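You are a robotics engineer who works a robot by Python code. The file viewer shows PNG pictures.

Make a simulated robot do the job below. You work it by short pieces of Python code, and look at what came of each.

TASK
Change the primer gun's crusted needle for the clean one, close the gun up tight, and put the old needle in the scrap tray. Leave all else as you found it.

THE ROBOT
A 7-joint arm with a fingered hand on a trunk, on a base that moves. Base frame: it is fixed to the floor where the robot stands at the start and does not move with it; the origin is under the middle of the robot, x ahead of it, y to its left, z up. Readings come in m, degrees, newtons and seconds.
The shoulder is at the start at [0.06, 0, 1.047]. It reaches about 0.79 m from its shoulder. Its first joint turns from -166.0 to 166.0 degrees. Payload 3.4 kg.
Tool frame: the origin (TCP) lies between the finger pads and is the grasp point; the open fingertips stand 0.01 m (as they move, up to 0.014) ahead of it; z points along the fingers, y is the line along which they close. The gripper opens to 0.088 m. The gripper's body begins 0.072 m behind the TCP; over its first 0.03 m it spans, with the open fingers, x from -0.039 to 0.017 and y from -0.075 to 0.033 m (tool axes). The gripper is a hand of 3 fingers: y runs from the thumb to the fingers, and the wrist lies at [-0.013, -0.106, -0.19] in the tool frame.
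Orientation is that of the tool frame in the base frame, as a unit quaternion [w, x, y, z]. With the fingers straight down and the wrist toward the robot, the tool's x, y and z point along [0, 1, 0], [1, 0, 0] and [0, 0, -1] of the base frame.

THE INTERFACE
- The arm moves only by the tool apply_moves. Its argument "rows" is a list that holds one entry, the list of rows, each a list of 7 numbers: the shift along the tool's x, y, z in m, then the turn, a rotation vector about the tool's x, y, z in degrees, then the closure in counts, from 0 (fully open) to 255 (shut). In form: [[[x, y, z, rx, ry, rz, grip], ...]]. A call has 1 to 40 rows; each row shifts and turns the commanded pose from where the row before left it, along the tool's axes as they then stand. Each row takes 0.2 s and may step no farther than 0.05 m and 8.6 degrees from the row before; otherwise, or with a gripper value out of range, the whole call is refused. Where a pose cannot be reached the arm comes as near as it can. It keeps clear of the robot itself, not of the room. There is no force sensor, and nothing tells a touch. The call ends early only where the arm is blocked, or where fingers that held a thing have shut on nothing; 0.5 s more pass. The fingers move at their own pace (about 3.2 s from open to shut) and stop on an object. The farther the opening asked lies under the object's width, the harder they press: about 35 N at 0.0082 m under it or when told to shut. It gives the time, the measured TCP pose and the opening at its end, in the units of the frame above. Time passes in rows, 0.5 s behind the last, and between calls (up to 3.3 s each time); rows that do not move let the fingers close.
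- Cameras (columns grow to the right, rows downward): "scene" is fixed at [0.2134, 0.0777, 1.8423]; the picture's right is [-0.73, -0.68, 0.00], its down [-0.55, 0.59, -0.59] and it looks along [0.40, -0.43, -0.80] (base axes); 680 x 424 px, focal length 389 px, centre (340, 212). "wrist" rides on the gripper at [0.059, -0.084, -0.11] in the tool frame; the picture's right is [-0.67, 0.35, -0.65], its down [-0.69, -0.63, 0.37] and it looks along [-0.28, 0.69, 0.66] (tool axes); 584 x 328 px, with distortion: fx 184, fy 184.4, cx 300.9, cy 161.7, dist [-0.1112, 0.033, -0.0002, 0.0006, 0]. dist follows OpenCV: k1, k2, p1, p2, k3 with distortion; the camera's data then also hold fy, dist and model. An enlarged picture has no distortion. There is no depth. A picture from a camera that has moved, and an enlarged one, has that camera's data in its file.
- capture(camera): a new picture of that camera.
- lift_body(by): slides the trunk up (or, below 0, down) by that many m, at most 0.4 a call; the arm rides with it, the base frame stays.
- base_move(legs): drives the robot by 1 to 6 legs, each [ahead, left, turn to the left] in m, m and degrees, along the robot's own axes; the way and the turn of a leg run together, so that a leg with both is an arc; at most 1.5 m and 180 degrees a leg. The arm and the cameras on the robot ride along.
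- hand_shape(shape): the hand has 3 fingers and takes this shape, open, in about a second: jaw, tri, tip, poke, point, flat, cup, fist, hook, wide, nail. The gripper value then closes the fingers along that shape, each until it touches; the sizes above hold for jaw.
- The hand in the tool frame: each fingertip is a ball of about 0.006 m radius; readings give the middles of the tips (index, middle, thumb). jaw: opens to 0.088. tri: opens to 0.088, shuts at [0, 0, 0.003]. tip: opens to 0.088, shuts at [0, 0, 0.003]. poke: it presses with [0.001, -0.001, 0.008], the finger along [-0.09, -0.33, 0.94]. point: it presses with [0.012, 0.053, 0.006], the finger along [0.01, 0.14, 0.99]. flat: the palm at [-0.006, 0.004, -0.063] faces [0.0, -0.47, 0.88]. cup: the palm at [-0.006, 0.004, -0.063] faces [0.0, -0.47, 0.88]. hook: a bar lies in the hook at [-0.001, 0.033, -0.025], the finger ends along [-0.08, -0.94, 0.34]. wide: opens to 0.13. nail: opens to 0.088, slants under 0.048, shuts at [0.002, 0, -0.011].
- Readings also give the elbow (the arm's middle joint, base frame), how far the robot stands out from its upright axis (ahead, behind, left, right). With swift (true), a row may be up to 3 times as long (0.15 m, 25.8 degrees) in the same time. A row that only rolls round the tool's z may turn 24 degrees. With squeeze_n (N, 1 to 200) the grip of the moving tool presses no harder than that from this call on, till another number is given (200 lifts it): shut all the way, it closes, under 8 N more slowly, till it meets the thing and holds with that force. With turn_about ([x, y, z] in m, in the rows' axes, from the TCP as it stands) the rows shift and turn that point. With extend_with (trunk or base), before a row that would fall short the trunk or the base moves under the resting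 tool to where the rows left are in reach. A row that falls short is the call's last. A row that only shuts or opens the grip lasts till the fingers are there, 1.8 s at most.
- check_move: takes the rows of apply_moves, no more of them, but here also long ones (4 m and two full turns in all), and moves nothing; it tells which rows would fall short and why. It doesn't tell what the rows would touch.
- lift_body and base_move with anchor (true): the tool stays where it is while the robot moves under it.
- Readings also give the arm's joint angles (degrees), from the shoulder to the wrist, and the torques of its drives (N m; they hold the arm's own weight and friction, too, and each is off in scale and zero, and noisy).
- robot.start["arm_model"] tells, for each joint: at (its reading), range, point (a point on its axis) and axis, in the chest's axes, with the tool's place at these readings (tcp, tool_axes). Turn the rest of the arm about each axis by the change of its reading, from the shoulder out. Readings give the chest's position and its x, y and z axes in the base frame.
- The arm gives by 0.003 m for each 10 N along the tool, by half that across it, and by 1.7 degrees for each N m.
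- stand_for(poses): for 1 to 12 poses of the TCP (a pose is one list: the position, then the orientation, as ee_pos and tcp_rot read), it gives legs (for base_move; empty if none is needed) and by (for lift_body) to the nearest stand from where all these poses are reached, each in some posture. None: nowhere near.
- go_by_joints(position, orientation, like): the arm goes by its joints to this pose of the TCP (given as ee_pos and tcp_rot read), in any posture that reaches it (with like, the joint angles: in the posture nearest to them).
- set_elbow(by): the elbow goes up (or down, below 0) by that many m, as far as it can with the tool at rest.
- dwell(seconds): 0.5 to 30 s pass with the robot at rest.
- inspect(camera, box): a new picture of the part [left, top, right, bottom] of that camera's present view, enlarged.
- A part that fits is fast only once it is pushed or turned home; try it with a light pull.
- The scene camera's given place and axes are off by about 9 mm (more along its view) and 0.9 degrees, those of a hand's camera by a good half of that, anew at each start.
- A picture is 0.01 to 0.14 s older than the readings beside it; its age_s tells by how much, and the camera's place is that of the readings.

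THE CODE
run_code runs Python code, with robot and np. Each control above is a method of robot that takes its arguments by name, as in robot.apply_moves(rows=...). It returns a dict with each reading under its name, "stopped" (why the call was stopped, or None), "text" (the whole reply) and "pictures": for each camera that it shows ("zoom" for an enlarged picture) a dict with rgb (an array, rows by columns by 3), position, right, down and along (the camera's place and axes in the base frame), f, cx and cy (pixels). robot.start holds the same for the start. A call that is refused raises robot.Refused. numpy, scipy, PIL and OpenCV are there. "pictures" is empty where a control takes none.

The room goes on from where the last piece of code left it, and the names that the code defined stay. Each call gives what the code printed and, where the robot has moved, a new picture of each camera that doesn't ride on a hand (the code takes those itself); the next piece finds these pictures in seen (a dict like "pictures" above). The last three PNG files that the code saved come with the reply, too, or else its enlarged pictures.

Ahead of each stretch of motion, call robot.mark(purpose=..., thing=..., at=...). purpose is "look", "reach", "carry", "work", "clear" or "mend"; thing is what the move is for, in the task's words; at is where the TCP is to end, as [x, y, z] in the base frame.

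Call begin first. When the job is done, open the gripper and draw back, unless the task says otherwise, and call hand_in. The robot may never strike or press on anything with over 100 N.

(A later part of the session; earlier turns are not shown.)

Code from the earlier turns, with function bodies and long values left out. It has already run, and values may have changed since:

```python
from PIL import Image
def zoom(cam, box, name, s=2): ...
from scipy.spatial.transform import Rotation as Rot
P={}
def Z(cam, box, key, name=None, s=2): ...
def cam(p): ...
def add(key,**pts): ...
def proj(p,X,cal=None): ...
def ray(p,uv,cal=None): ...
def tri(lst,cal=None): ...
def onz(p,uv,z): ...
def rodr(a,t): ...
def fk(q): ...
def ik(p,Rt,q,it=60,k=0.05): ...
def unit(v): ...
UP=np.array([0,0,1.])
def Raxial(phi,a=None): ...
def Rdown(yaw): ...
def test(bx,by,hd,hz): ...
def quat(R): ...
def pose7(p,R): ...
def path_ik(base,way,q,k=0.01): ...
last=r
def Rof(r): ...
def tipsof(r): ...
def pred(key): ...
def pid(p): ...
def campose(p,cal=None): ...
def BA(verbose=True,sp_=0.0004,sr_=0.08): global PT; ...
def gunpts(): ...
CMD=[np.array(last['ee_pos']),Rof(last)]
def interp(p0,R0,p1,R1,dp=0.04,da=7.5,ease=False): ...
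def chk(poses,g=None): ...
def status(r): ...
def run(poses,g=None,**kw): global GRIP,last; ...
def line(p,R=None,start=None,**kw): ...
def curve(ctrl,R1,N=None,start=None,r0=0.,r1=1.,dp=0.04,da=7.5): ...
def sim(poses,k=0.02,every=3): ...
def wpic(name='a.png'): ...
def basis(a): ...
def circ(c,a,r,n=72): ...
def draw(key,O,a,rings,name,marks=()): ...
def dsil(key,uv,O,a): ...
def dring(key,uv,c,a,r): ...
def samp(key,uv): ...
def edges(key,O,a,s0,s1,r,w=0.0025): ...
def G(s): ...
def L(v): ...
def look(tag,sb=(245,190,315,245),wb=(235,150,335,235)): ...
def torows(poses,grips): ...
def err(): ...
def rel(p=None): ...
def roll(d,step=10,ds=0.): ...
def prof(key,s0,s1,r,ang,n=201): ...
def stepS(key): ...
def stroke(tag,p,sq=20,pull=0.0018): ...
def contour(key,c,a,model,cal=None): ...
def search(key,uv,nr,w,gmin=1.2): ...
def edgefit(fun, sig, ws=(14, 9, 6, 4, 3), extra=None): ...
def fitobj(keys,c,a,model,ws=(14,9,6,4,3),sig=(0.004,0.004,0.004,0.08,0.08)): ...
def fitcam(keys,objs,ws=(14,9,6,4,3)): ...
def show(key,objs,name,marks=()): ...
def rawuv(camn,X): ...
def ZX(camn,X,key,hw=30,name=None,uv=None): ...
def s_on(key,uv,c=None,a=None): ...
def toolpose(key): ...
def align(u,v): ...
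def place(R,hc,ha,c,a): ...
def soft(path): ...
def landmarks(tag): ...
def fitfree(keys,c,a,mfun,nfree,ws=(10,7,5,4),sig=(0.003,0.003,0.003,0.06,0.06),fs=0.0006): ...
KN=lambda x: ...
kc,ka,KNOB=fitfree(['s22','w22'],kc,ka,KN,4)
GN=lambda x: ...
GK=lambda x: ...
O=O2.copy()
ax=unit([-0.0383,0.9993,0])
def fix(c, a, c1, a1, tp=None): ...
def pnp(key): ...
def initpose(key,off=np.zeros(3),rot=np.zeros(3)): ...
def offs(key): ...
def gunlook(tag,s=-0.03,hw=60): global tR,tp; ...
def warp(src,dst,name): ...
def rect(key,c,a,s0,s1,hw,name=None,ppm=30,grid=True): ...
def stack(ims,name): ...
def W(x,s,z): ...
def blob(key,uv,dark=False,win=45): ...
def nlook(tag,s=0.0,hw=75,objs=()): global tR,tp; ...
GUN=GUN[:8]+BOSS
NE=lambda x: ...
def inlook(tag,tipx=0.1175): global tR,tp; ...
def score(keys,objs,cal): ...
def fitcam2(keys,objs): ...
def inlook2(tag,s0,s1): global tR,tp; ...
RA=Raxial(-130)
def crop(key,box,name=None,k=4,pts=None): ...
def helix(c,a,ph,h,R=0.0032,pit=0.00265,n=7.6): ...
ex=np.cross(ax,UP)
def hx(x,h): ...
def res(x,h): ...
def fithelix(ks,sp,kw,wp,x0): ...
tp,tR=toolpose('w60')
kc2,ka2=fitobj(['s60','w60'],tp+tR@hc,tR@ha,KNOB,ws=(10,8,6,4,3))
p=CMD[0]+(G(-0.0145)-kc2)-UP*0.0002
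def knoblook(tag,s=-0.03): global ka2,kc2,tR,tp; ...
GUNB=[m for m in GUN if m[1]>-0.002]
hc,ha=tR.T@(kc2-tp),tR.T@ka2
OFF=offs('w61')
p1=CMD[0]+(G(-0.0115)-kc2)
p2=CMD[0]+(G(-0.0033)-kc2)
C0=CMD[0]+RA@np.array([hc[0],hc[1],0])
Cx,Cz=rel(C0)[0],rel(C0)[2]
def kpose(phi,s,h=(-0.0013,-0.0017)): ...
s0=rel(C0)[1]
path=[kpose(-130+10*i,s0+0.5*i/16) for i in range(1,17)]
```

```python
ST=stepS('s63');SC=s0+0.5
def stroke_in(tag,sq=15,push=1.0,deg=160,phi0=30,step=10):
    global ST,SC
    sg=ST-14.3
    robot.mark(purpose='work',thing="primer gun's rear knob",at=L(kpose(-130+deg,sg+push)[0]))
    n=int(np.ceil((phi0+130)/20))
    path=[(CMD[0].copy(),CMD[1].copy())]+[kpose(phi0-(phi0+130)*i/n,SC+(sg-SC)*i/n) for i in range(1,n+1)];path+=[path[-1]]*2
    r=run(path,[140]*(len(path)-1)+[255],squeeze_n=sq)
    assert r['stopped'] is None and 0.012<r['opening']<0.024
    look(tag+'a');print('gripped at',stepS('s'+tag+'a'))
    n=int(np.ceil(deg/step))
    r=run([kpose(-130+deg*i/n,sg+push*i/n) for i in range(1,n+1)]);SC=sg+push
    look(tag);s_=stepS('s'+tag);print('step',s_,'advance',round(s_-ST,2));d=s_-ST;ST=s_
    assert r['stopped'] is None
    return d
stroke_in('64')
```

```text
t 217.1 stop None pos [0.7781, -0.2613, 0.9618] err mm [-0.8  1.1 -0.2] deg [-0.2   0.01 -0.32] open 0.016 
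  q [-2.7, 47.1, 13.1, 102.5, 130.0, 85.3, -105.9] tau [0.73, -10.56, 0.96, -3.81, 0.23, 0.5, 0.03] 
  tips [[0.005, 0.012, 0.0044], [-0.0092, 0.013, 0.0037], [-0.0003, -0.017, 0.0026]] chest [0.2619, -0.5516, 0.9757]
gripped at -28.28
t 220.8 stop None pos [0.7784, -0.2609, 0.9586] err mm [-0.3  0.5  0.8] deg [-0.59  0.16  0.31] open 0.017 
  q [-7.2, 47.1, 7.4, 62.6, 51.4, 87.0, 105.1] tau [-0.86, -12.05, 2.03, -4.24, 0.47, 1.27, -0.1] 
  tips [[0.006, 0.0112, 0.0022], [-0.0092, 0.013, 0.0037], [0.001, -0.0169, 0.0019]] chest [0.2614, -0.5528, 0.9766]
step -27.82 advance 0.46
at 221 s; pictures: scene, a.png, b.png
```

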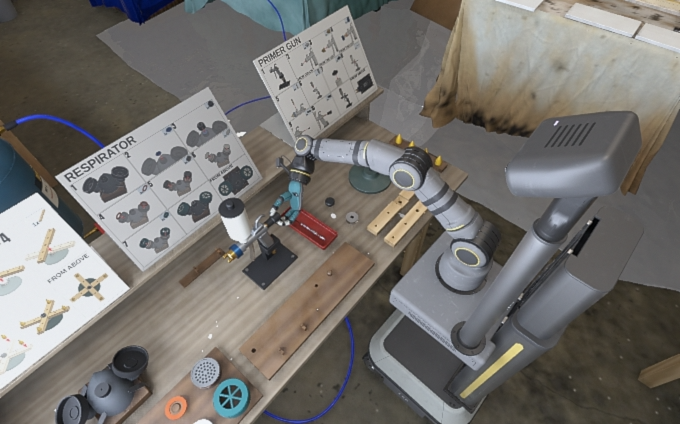

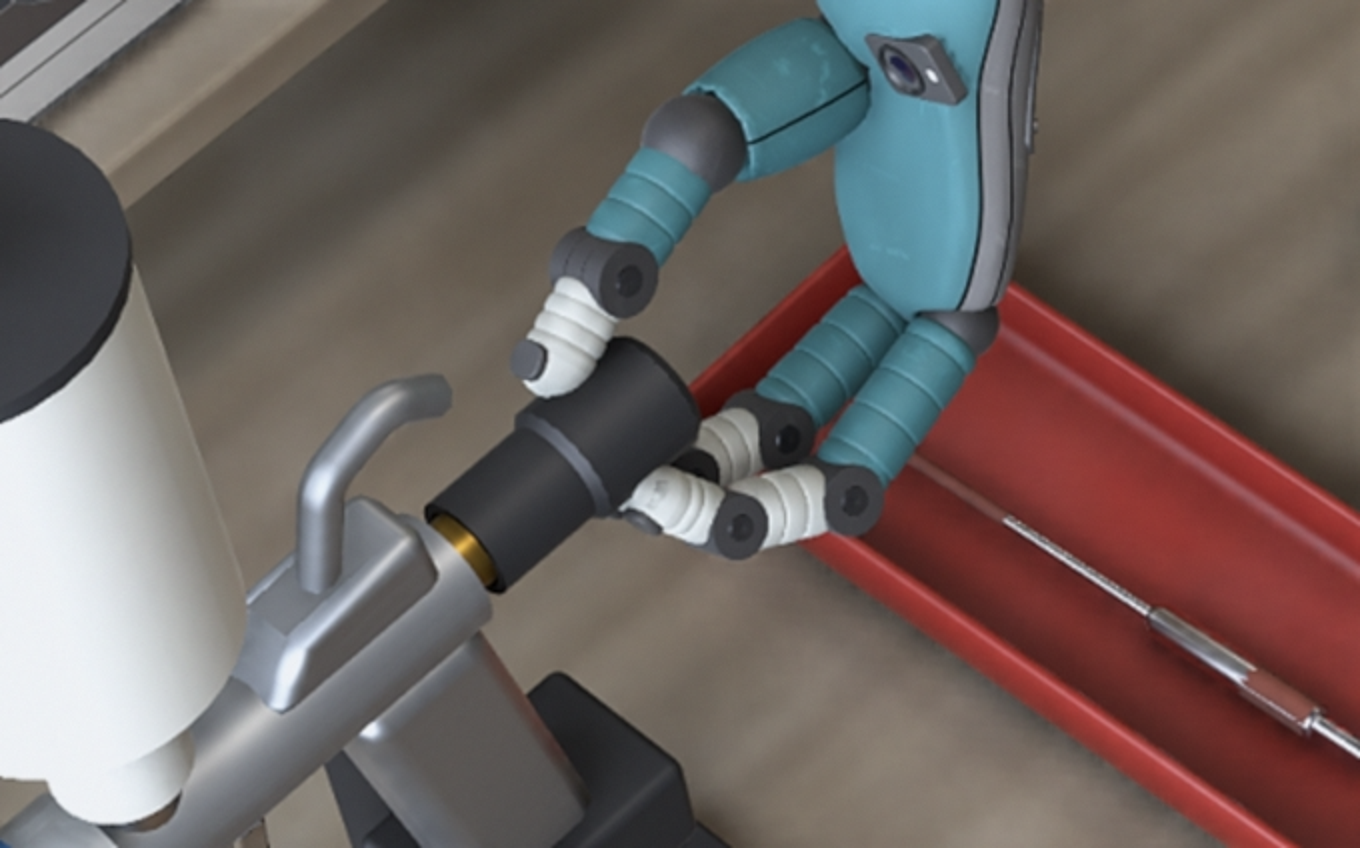

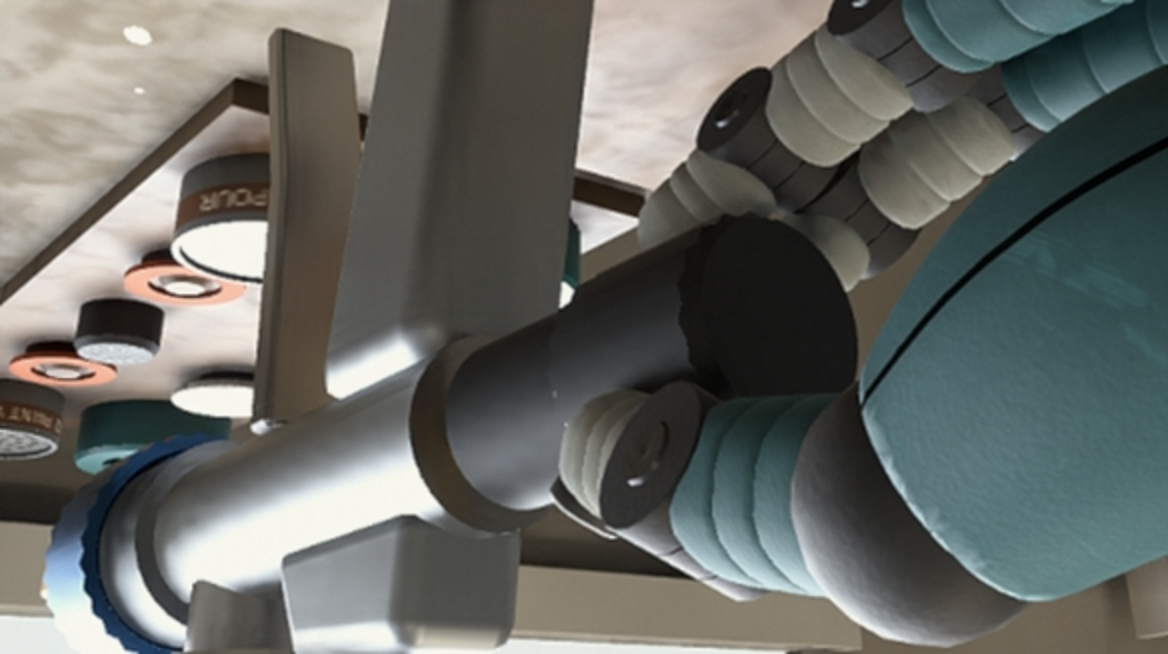

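```python
for tag in ('65','66','67','68','69','70'):
    d=stroke_in(tag,push=0.8)
    if not 0.33<d<0.56 or ST>-25.3: break
```

```text
t 226.3 stop None pos [0.7777, -0.2613, 0.962] err mm [-1.2  0.7  0. ] deg [ 0.09  0.2  -0.27] open 0.0157 
  q [-0.6, 47.7, 15.7, 102.3, 129.0, 84.2, -106.6] tau [0.75, -10.41, 0.98, -3.21, 0.09, 0.43, -0.03] 
  tips [[0.0062, 0.0118, 0.0043], [-0.0092, 0.013, 0.0037], [0.001, -0.0169, 0.0019]] chest [0.2618, -0.5522, 0.9773]
gripped at -27.82
t 230.1 stop None pos [0.7797, -0.261, 0.9557] err mm [ 1.   0.2 -2.1] deg [-0.74  0.24 -0.24] open 0.0149 
  q [-6.3, 47.3, 9.1, 62.7, 50.4, 86.1, 105.6] tau [-0.44, -12.0, 1.65, -4.53, 0.45, 1.12, -0.08] 
  tips [[0.0048, 0.0109, 0.0033], [-0.0092, 0.0117, 0.0027], [-0.0013, -0.0175, 0.0031]] chest [0.2617, -0.5517, 0.9765]
step -27.39 advance 0.43
t 235.4 stop None pos [0.7796, -0.2597, 0.9619] err mm [ 0.7  1.8 -0.1] deg [-0.17 -0.06  0.12] open 0.017 
  q [0.6, 48.2, 17.2, 101.8, 127.7, 83.5, -107.2] tau [0.4, -11.07, 1.76, -4.16, 0.17, 0.85, 0.07] 
  tips [[0.0054, 0.0129, 0.0035], [-0.009, 0.0134, 0.0024], [-0.0002, -0.0184, 0.003]] chest [0.2613, -0.5517, 0.9767]
gripped at -27.39
t 239.2 stop None pos [0.7784, -0.2594, 0.958] err mm [-0.3  1.3  0.2] deg [-0.43 -0.17 -0.06] open 0.016 
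  q [-5.8, 47.2, 10.2, 62.9, 49.8, 85.7, 105.5] tau [0.15, -11.1, 1.45, -4.27, 0.47, 0.11, -0.02] 
  tips [[0.006, 0.0126, 0.0028], [-0.0098, 0.0113, 0.003], [0.0014, -0.0169, 0.0026]] chest [0.2612, -0.552, 0.9767]
step -26.92 advance 0.47
t 244.7 stop None pos [0.7783, -0.2588, 0.9636] err mm [-0.6  2.3  1.6] deg [-0.2   0.04 -0.13] open 0.0155 
  q [2.5, 48.5, 19.9, 102.1, 127.1, 82.0, -108.3] tau [0.27, -9.81, 1.43, -2.97, -0.07, 0.29, -0.07] 
  tips [[0.0056, 0.0117, 0.0029], [-0.0094, 0.0118, 0.0043], [0.0001, -0.0182, 0.0026]] chest [0.2615, -0.5514, 0.9769]
gripped at -26.93
t 248.5 stop None pos [0.7789, -0.2581, 0.9574] err mm [ 0.2  2.2 -0.4] deg [-0.47  0.01  0.11] open 0.0159 
  q [-5.0, 47.6, 12.1, 62.4, 48.5, 85.4, 106.3] tau [-0.13, -12.87, 1.9, -5.29, 0.89, 0.8, -0.08] 
  tips [[0.0058, 0.0112, 0.0027], [-0.0093, 0.0112, 0.0031], [-0.0012, -0.017, 0.0016]] chest [0.2624, -0.5522, 0.9766]
step -26.49 advance 0.43
t 253.6 stop None pos [0.7793, -0.2565, 0.9622] err mm [0.4 4.1 0.2] deg [-0.09 -0.06 -0.1 ] open 0.0174 
  q [3.3, 49.0, 21.1, 101.8, 126.6, 81.5, -108.9] tau [0.62, -10.61, 1.69, -3.64, 0.16, 0.61, 0.02] 
  tips [[0.0052, 0.0132, 0.0026], [-0.0097, 0.0124, 0.0038], [0.0003, -0.0182, 0.0017]] chest [0.2619, -0.5523, 0.9765]
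gripped at -26.49
t 257.3 stop None pos [0.7784, -0.2555, 0.9594] err mm [-0.2  4.4  1.6] deg [-0.32  0.17  0.07] open 0.0173 
  q [-4.8, 47.9, 12.7, 62.0, 48.1, 85.3, 106.8] tau [-0.49, -12.83, 2.15, -5.5, 1.01, 0.51, -0.12] 
  tips [[0.0052, 0.0132, 0.0026], [-0.0084, 0.0116, 0.0044], [0.0003, -0.0182, 0.0017]] chest [0.2622, -0.5523, 0.9765]
step -26.07 advance 0.42
t 262.7 stop None pos [0.7803, -0.2561, 0.9621] err mm [1.5 4.1 0.1] deg [-0.06 -0.17  0.16] open 0.0164 
  q [3.9, 49.5, 22.0, 101.4, 125.8, 81.0, -109.1] tau [0.44, -10.0, 1.52, -3.26, 0.0, 0.29, -0.02] 
  tips [[0.0052, 0.0132, 0.0026], [-0.0099, 0.0119, 0.0028], [0.0003, -0.0182, 0.0017]] chest [0.2619, -0.5519, 0.9762]
gripped at -26.07
t 266.4 stop None pos [0.7791, -0.2541, 0.9571] err mm [ 0.5  5.3 -0.7] deg [-0.46 -0.09 -0.14] open 0.0153 
  q [-4.5, 47.6, 13.4, 62.7, 47.7, 84.2, 106.8] tau [-0.38, -11.61, 1.76, -4.82, 0.69, 0.15, 0.03] 
  tips [[0.0047, 0.012, 0.0033], [-0.0087, 0.0117, 0.0034], [-0.0008, -0.0172, 0.0022]] chest [0.262, -0.5522, 0.9762]
step -25.64 advance 0.43
t 271.8 stop None pos [0.7798, -0.2536, 0.9609] err mm [ 1.   6.2 -1.1] deg [-0.1   0.3  -0.09] open 0.0145 
  q [4.8, 49.7, 23.4, 101.5, 125.7, 80.0, -109.5] tau [0.14, -10.05, 1.87, -2.93, -0.2, 0.41, -0.05] 
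  tips [[0.0059, 0.0104, 0.004], [-0.0102, 0.0115, 0.0027], [0.0002, -0.0181, 0.0016]] chest [0.2621, -0.552, 0.9763]
gripped at -25.64
t 275.5 stop None pos [0.7783, -0.2531, 0.9568] err mm [-0.3  5.9 -1. ] deg [-0.8  -0.27  0.12] open 0.0143 
  q [-4.5, 48.1, 14.2, 61.9, 46.7, 84.4, 107.3] tau [0.6, -12.29, 1.82, -5.86, 1.07, -0.4, 0.06] 
  tips [[0.0059, 0.0104, 0.004], [-0.01, 0.0111, 0.0035], [0.0002, -0.0181, 0.0016]] chest [0.2617, -0.5521, 0.9763]
step -25.2 advance 0.44
at 276 s; pictures: scene, a.png, b.png
```

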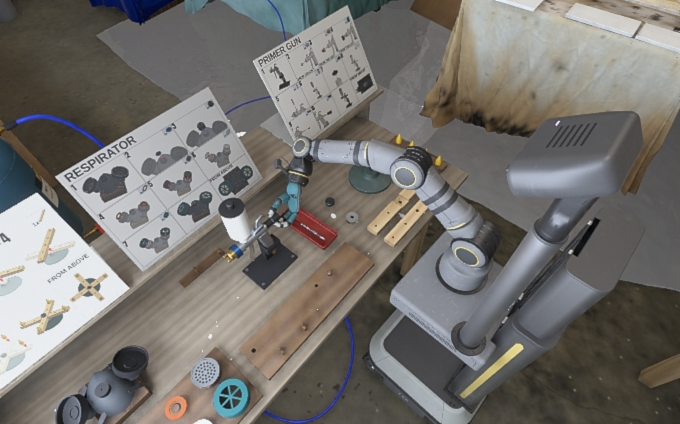

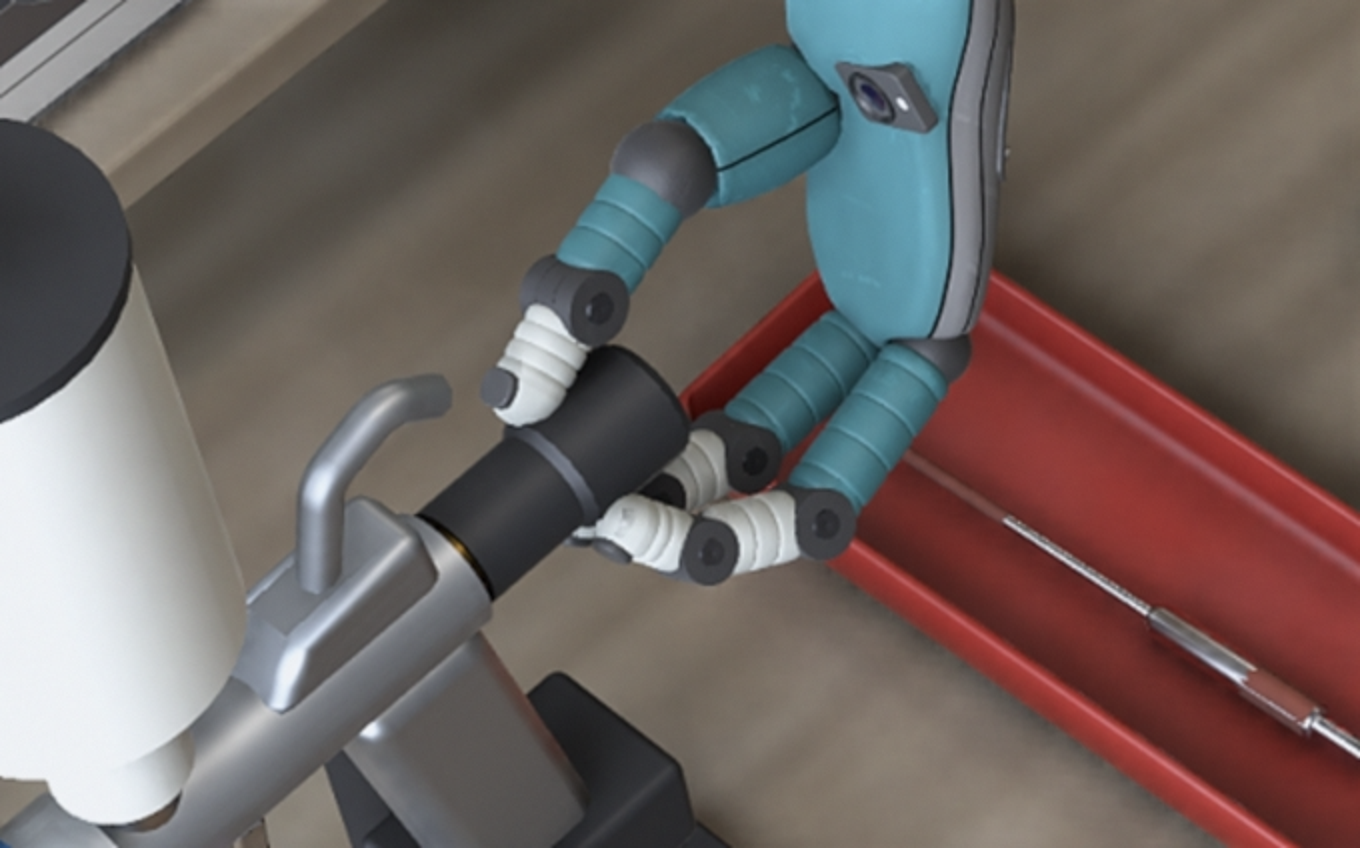

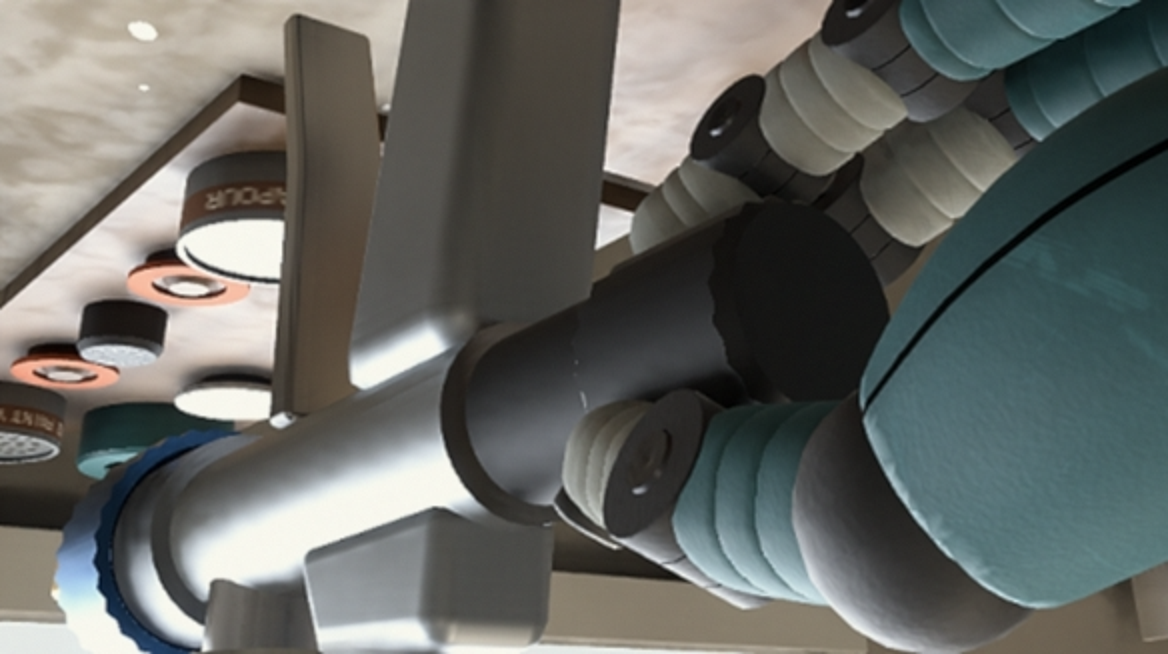

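```python
ZX('wrist',G(-0.015),'w70g',60);initpose('w70g',np.array([0,0.0055,0]),np.radians([-0.5,0,0]))
fitcam2(['w70g'],[(O,ax,GUNB),(G(-0.0014),ax,KNOB)]);tp,tR=toolpose('w70g');print(rel(tp),(tp-CMD[0])*1e3)
show('w70g',[(O,ax,GUNB),(G(-0.0014),ax,KNOB)],'a.png')
path=[kpose(30-19.5*i,-43) for i in range(1,11)];chk(path);sim(path)
print(last['text'])
```

```text
fit inliers 81 / 184 sd [0.0002 0.0003 0.0003 0.002  0.0017 0.002 ]
  poff [ 0.0003 -0.0003  0.0011 -0.0041  0.0001  0.0047]
[ -0.12 -32.33  -2.4 ] [-1.023   6.7713  0.0657]
every row is in reach
fingertips at the last pose, as now bent (base frame): [[0.775, -0.252, 0.974], [0.791, -0.252, 0.97], [0.774, -0.254, 0.944]]
0 [ 0.779 -0.263  0.958] [-1. 38. 16. 77. 48. 70. 87.] 0.0 el [ 0.51 -0.54  1.16] wr [ 0.79 -0.45  1.06] cam [ 0.86 -0.37  1.03]
3 [ 0.781 -0.263  0.96 ] [ 17.  28.  36. 108.  88.  32.  -1.] 0.0 el [ 0.47 -0.57  1.19] wr [ 0.7  -0.46  1.02] cam [ 0.76 -0.37  1.06]
6 [ 0.78  -0.263  0.962] [ 16.  43.  34. 111. 127.  63. -94.] 0.0 el [ 0.52 -0.59  1.15] wr [ 0.69 -0.46  0.92] cam [ 0.69 -0.38  0.99]
9 [ 0.778 -0.263  0.962] [  12.   66.   34.   83.  101.   89. -133.] 0.0 el [ 0.57 -0.58  1.06] wr [ 0.77 -0.45  0.86] cam [ 0.7  -0.38  0.9 ]
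t: 275.5
ee_pos: [0.7783, -0.2531, 0.9568]
tcp_rot: [-0.675, 0.692, -0.169, -0.194]
opening: 0.0143
shape: jaw
fingertips: [[0.0059, 0.0104, 0.004], [-0.01, 0.0111, 0.0035], [0.0002, -0.0181, 0.0016]]
joint angles: [-4.5, 48.1, 14.2, 61.9, 46.7, 84.4, 107.3]
joint torques: [0.6, -12.29, 1.82, -5.86, 1.07, -0.4, 0.06]
elbow: [0.5358, -0.5229, 1.1227]
joints allow a turn about the tool's z of: [40.0, -70.0]
trunk travel left (down, up): [-0.45, 0.14]
robot x, y, heading: [0.2641, -0.5535, 0.1]
stands out: [0.645, 0.273, 0.311, 0.28]
chest position: [0.2617, -0.5521, 0.9763]
chest axes: [[1.0, 0.0026, 0.0003], [-0.0026, 1.0, -0.0004], [-0.0003, 0.0004, 1.0]]
at 276 s; pictures: scene, a.png
```

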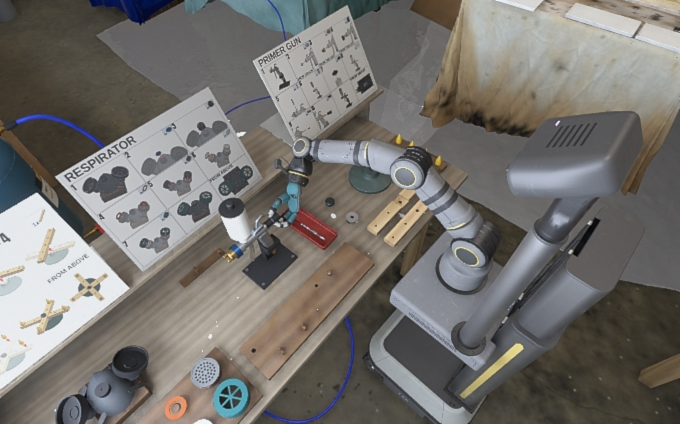

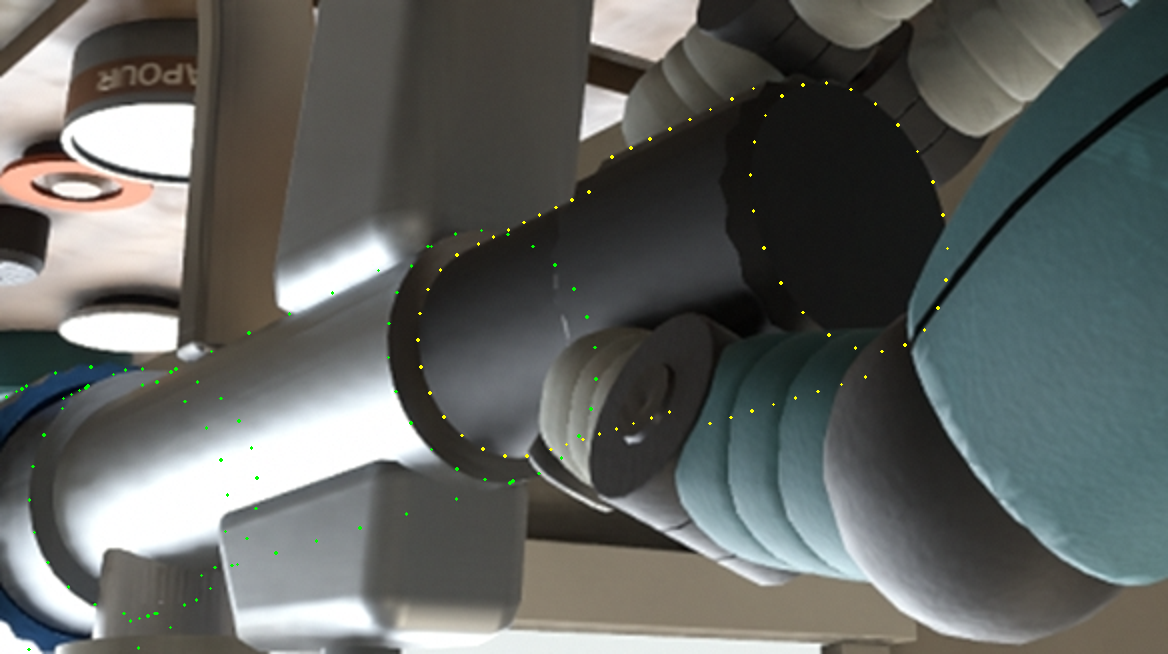

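```python
CMD[0]=CMD[0]+ax*0.006-ex*0.0004;SC+=6
sg=ST-14.8
robot.mark(purpose='work',thing="primer gun's rear knob",at=L(kpose(30,sg+0.8)[0]))
path=[(CMD[0].copy(),CMD[1].copy())]+[kpose(30-20*i,SC+(sg-SC)*i/10) for i in range(1,11)];path+=[path[-1]]*2
chk(path)
r=run(path,[140]*(len(path)-1)+[255],squeeze_n=30)
assert r['stopped'] is None and 0.010<r['opening']<0.024
look('71a');print(stepS('s71a'));show('w71a',[],'c.png')
r=run([kpose(-170+10*i,sg+0.5*i/16) for i in range(1,17)])
look('71');print(stepS('s71'))
```

```text
every row is in reach
fingertips at the last pose, as now bent (base frame): [[0.775, -0.255, 0.973], [0.79, -0.256, 0.971], [0.776, -0.257, 0.944]]
t 281.5 stop None pos [0.7784, -0.2592, 0.9621] err mm [1.  0.7 0.3] deg [-0.14  0.14  0.01] open 0.0139 
  q [1.8, 63.5, 20.4, 79.0, 110.2, 97.4, -133.1] tau [0.86, -12.63, 1.95, -3.94, 0.6, 0.51, -0.04] 
  tips [[0.0098, 0.0095, 0.0027], [-0.0101, 0.0101, 0.0032], [0.0003, -0.0165, 0.0018]] chest [0.2622, -0.5518, 0.9761]
-25.19
t 285.3 stop None pos [0.782, -0.2593, 0.959] err mm [2.1 0.  0.6] deg [-0.33 -0.23 -0.27] open 0.0133 
  q [2.2, 31.6, 20.1, 89.2, 52.1, 52.9, 66.4] tau [0.16, -8.98, 0.68, -3.36, -0.33, 1.02, -0.04] 
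  tips [[0.0066, 0.0085, 0.0029], [-0.0089, 0.0114, 0.0045], [-0.0044, -0.0163, 0.0023]] chest [0.2624, -0.5516, 0.9761]
-24.75
at 285 s; pictures: scene, c.png, a.png, b.png
```

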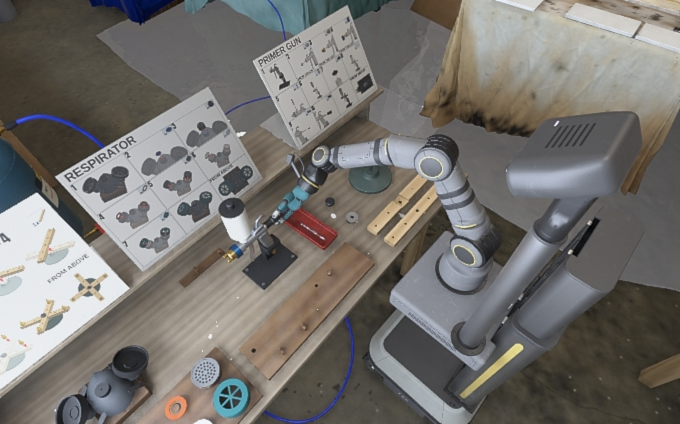

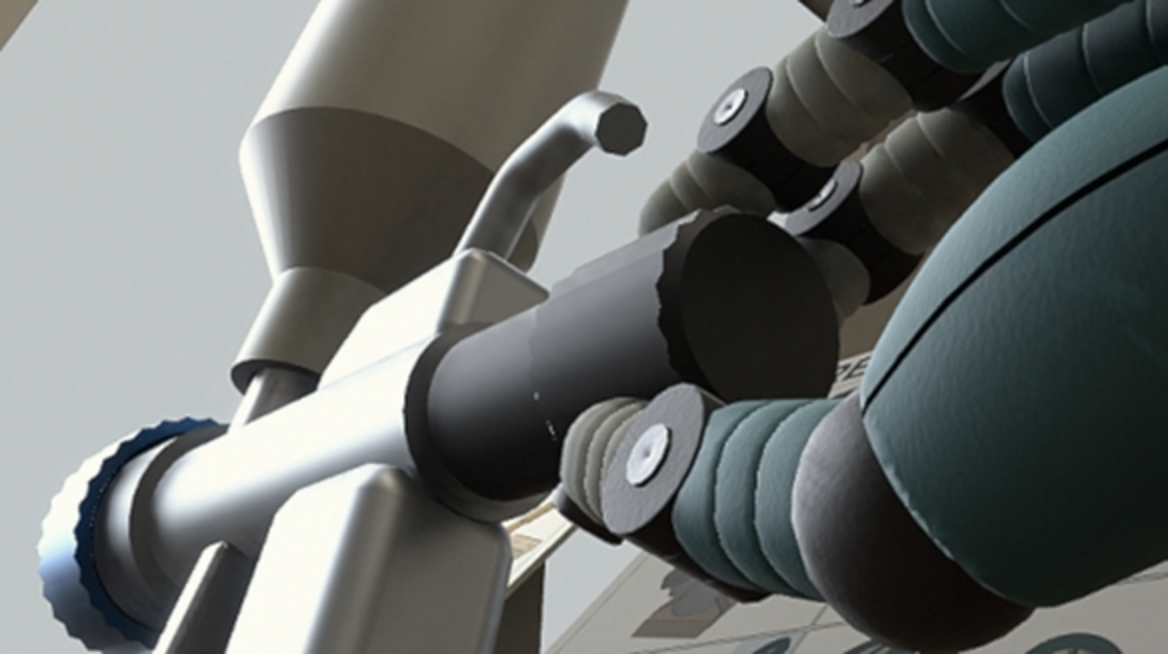

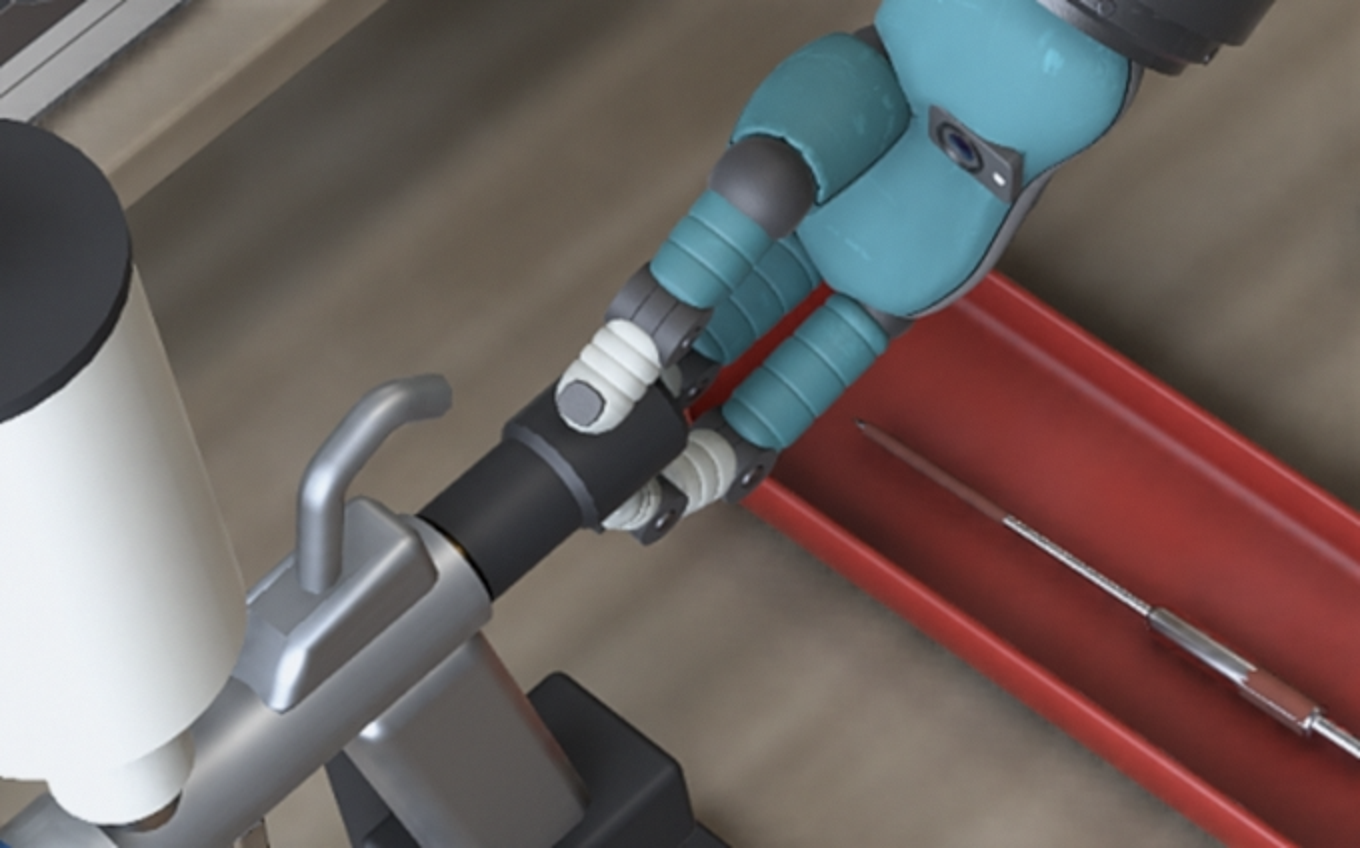

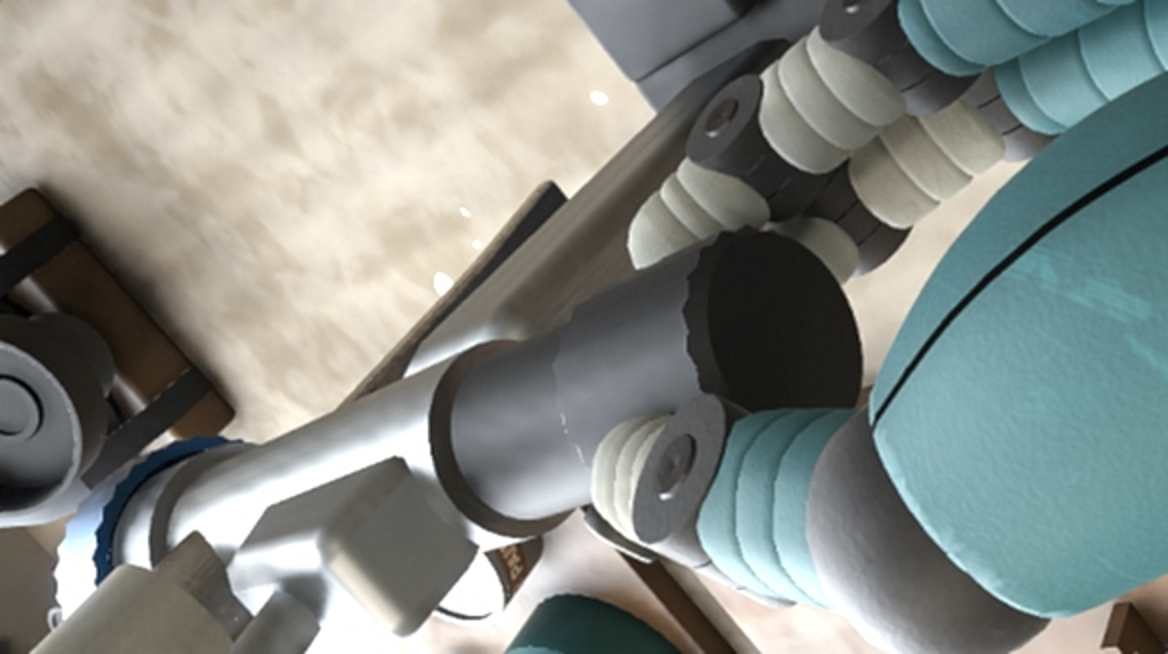

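```python
Z('wrist',[276,172,316,195],'w71k');ims=[Image.fromarray(P['w71k']['rgb'])]
for j,ph in enumerate((10,30)):
    r=run([kpose(ph-20+5*i,sg+0.5+0.1*j) for i in range(1,5)])
    look('72_%d'%j);print(stepS('s72_%d'%j));Z('wrist',[276,172,316,195],'w72k%d'%j);ims.append(Image.fromarray(P['w72k%d'%j]['rgb']))
    if abs(r['joint torques'][6])>0.45 or r['stopped']: break
PH=ph
stack([i.resize((876,492),Image.BICUBIC) for i in ims],'c.png')
```

```text
t 286.6 stop None pos [0.7835, -0.2591, 0.9561] err mm [ 4.2  0.2 -1.9] deg [-0.39 -0.68 -0.29] open 0.0125 
  q [-1.1, 38.6, 16.6, 76.7, 46.8, 68.3, 87.7] tau [-0.37, -10.52, 1.52, -3.52, 0.09, 1.67, 0.1] 
  tips [[0.0049, 0.0091, 0.0033], [-0.0095, 0.0129, 0.0034], [-0.005, -0.0173, 0.0022]] chest [0.2617, -0.5518, 0.9766]
-24.72
t 288.3 stop stopped in row 4: the held thing left the tool; the commanded pose is now the measured one pos [0.7804, -0.2598, 0.9469] err mm [  1.8  -0.5 -10.9] deg [-1.56  0.22 -0.18] open 0.0002 
  q [-3.2, 48.5, 15.0, 62.8, 45.5, 83.8, 107.1] tau [1.71, -18.58, 3.11, -8.78, 2.88, 0.33, -0.26] 
  tips [[0.0042, 0.0004, 0.0021], [-0.0088, 0.005, 0.0035], [0.0127, 0.0048, -0.0046]] chest [0.2615, -0.5516, 0.9766]
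t: 288.3
ee_pos: [0.7804, -0.2598, 0.9469]
tcp_rot: [-0.67, 0.695, -0.175, -0.194]
opening: 0.0002
shape: jaw
fingertips: [[0.0042, 0.0004, 0.0021], [-0.0088, 0.005, 0.0035], [0.0127, 0.0048, -0.0046]]
joint angles: [-3.2, 48.5, 15.0, 62.8, 45.5, 83.8, 107.1]
joint torques: [1.71, -18.58, 3.11, -8.78, 2.88, 0.33, -0.26]
elbow: [0.5365, -0.53, 1.1237]
joints allow a turn about the tool's z of: [40.0, -70.0]
trunk travel left (down, up): [-0.45, 0.14]
robot x, y, heading: [0.264, -0.5535, 0.2]
stands out: [0.646, 0.273, 0.304, 0.28]
chest position: [0.2615, -0.5516, 0.9766]
chest axes: [[1.0, 0.0027, -0.0007], [-0.0027, 1.0, -0.0013], [0.0007, 0.0013, 1.0]]
stopped in row 4: the held thing left the tool; the commanded pose is now the measured one
-24.72
at 288 s; pictures: scene, b.png, w72k1.png, c.png
```

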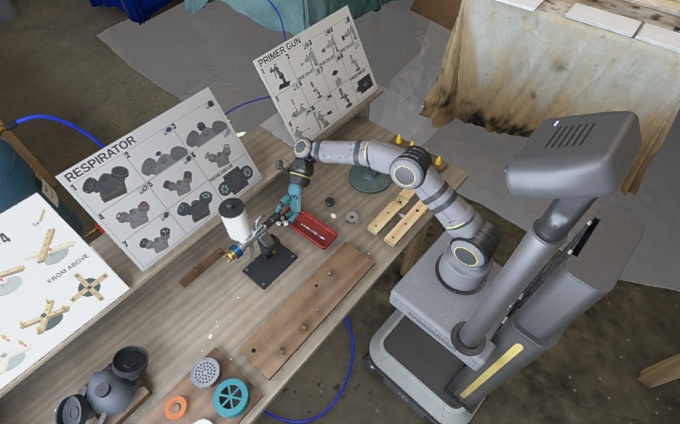

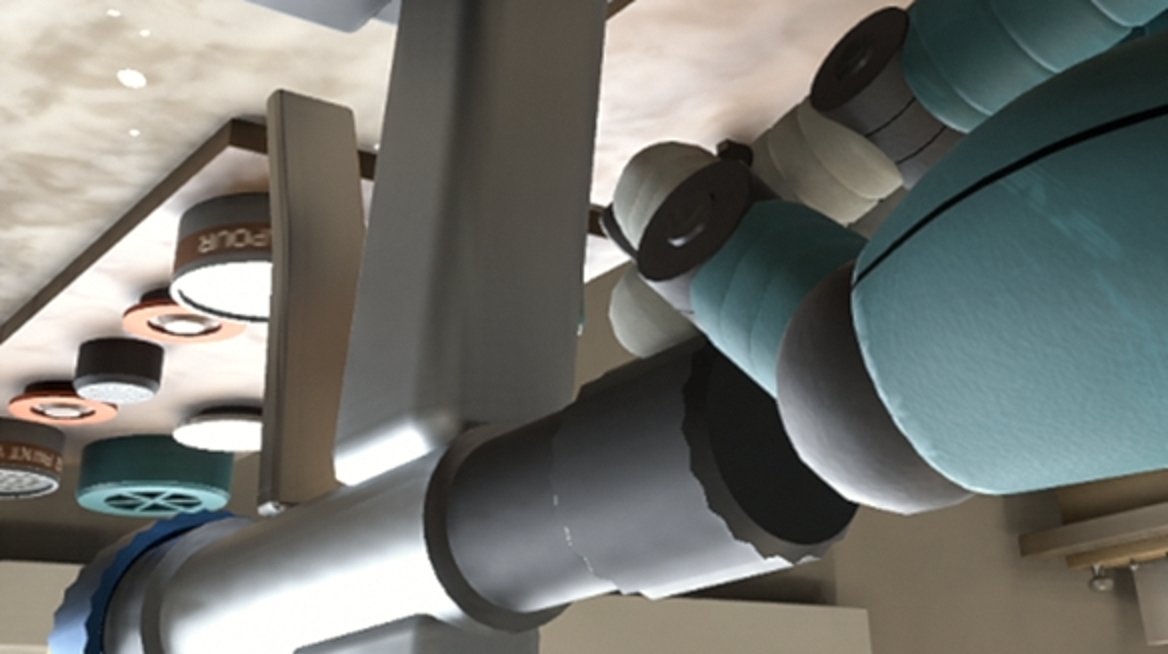

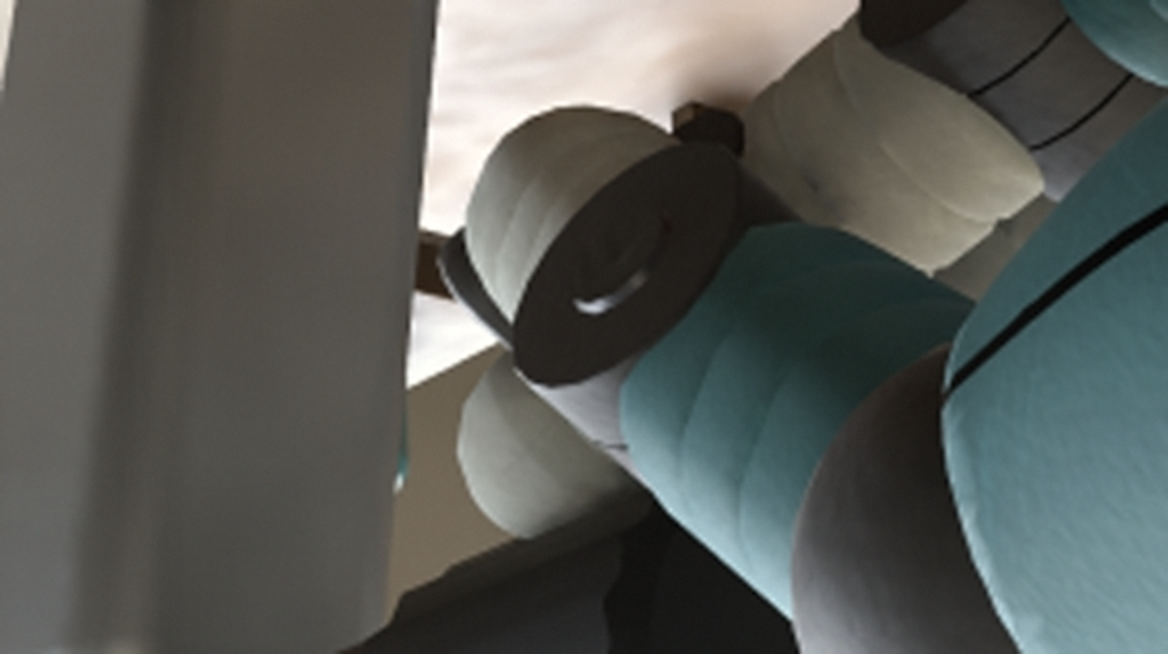

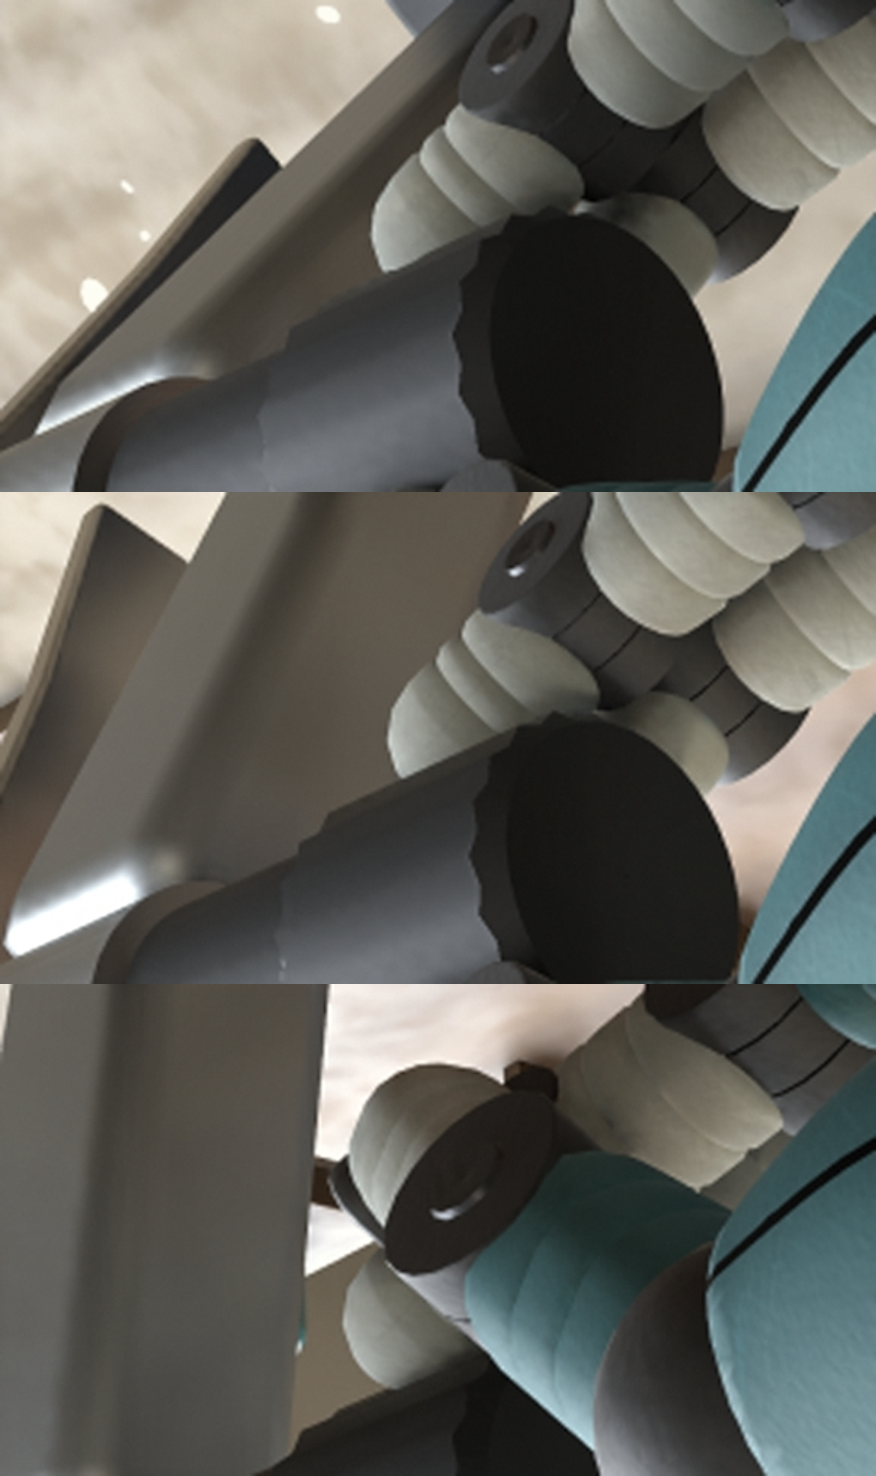

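```python
CMD[0]=np.array(last['ee_pos']);q=last['tcp_rot'];CMD[1]=Rot.from_quat([q[1],q[2],q[3],q[0]]).as_matrix()
print(rel(CMD[0]))
for t_ in last['fingertips']: print(rel(CMD[0]+CMD[1]@np.array(t_)))
print('knob axis in tool',CMD[1].T@(G(-0.037)-CMD[0]))
ZX('scene',G(-0.04),'s73',36,'a.png');ZX('wrist',G(-0.03),'w73',60,'b.png')
ZX('scene',G(-0.02),'s73z',12)
stack([rect(k,O,ax,0.005,-0.058,0.014,ppm=18,grid=False) for k in('s3','s72_1','s71')],'c.png')
print([stepS(k) for k in('s3','s4','s5','s71','s72_0','s72_1','s73','s73z')])
```

```text
[  2.41 -40.01 -13.33]
[  5.84 -37.99 -15.85]
[ -7.7  -36.47 -13.3 ]
[ 10.94 -44.92 -23.75]
knob axis in tool [-0.0088 -0.0104  0.0026]
s3 up = [0.845 0.032 0.534]
s72_1 up = [0.845 0.032 0.534]
s71 up = [0.845 0.032 0.534]
[np.float64(-24.69), np.float64(-24.7), np.float64(-24.71), np.float64(-24.75), np.float64(-24.72), np.float64(-24.72), np.float64(-24.69), np.float64(-24.67)]
at 288 s; pictures: a.png, b.png, c.png
```

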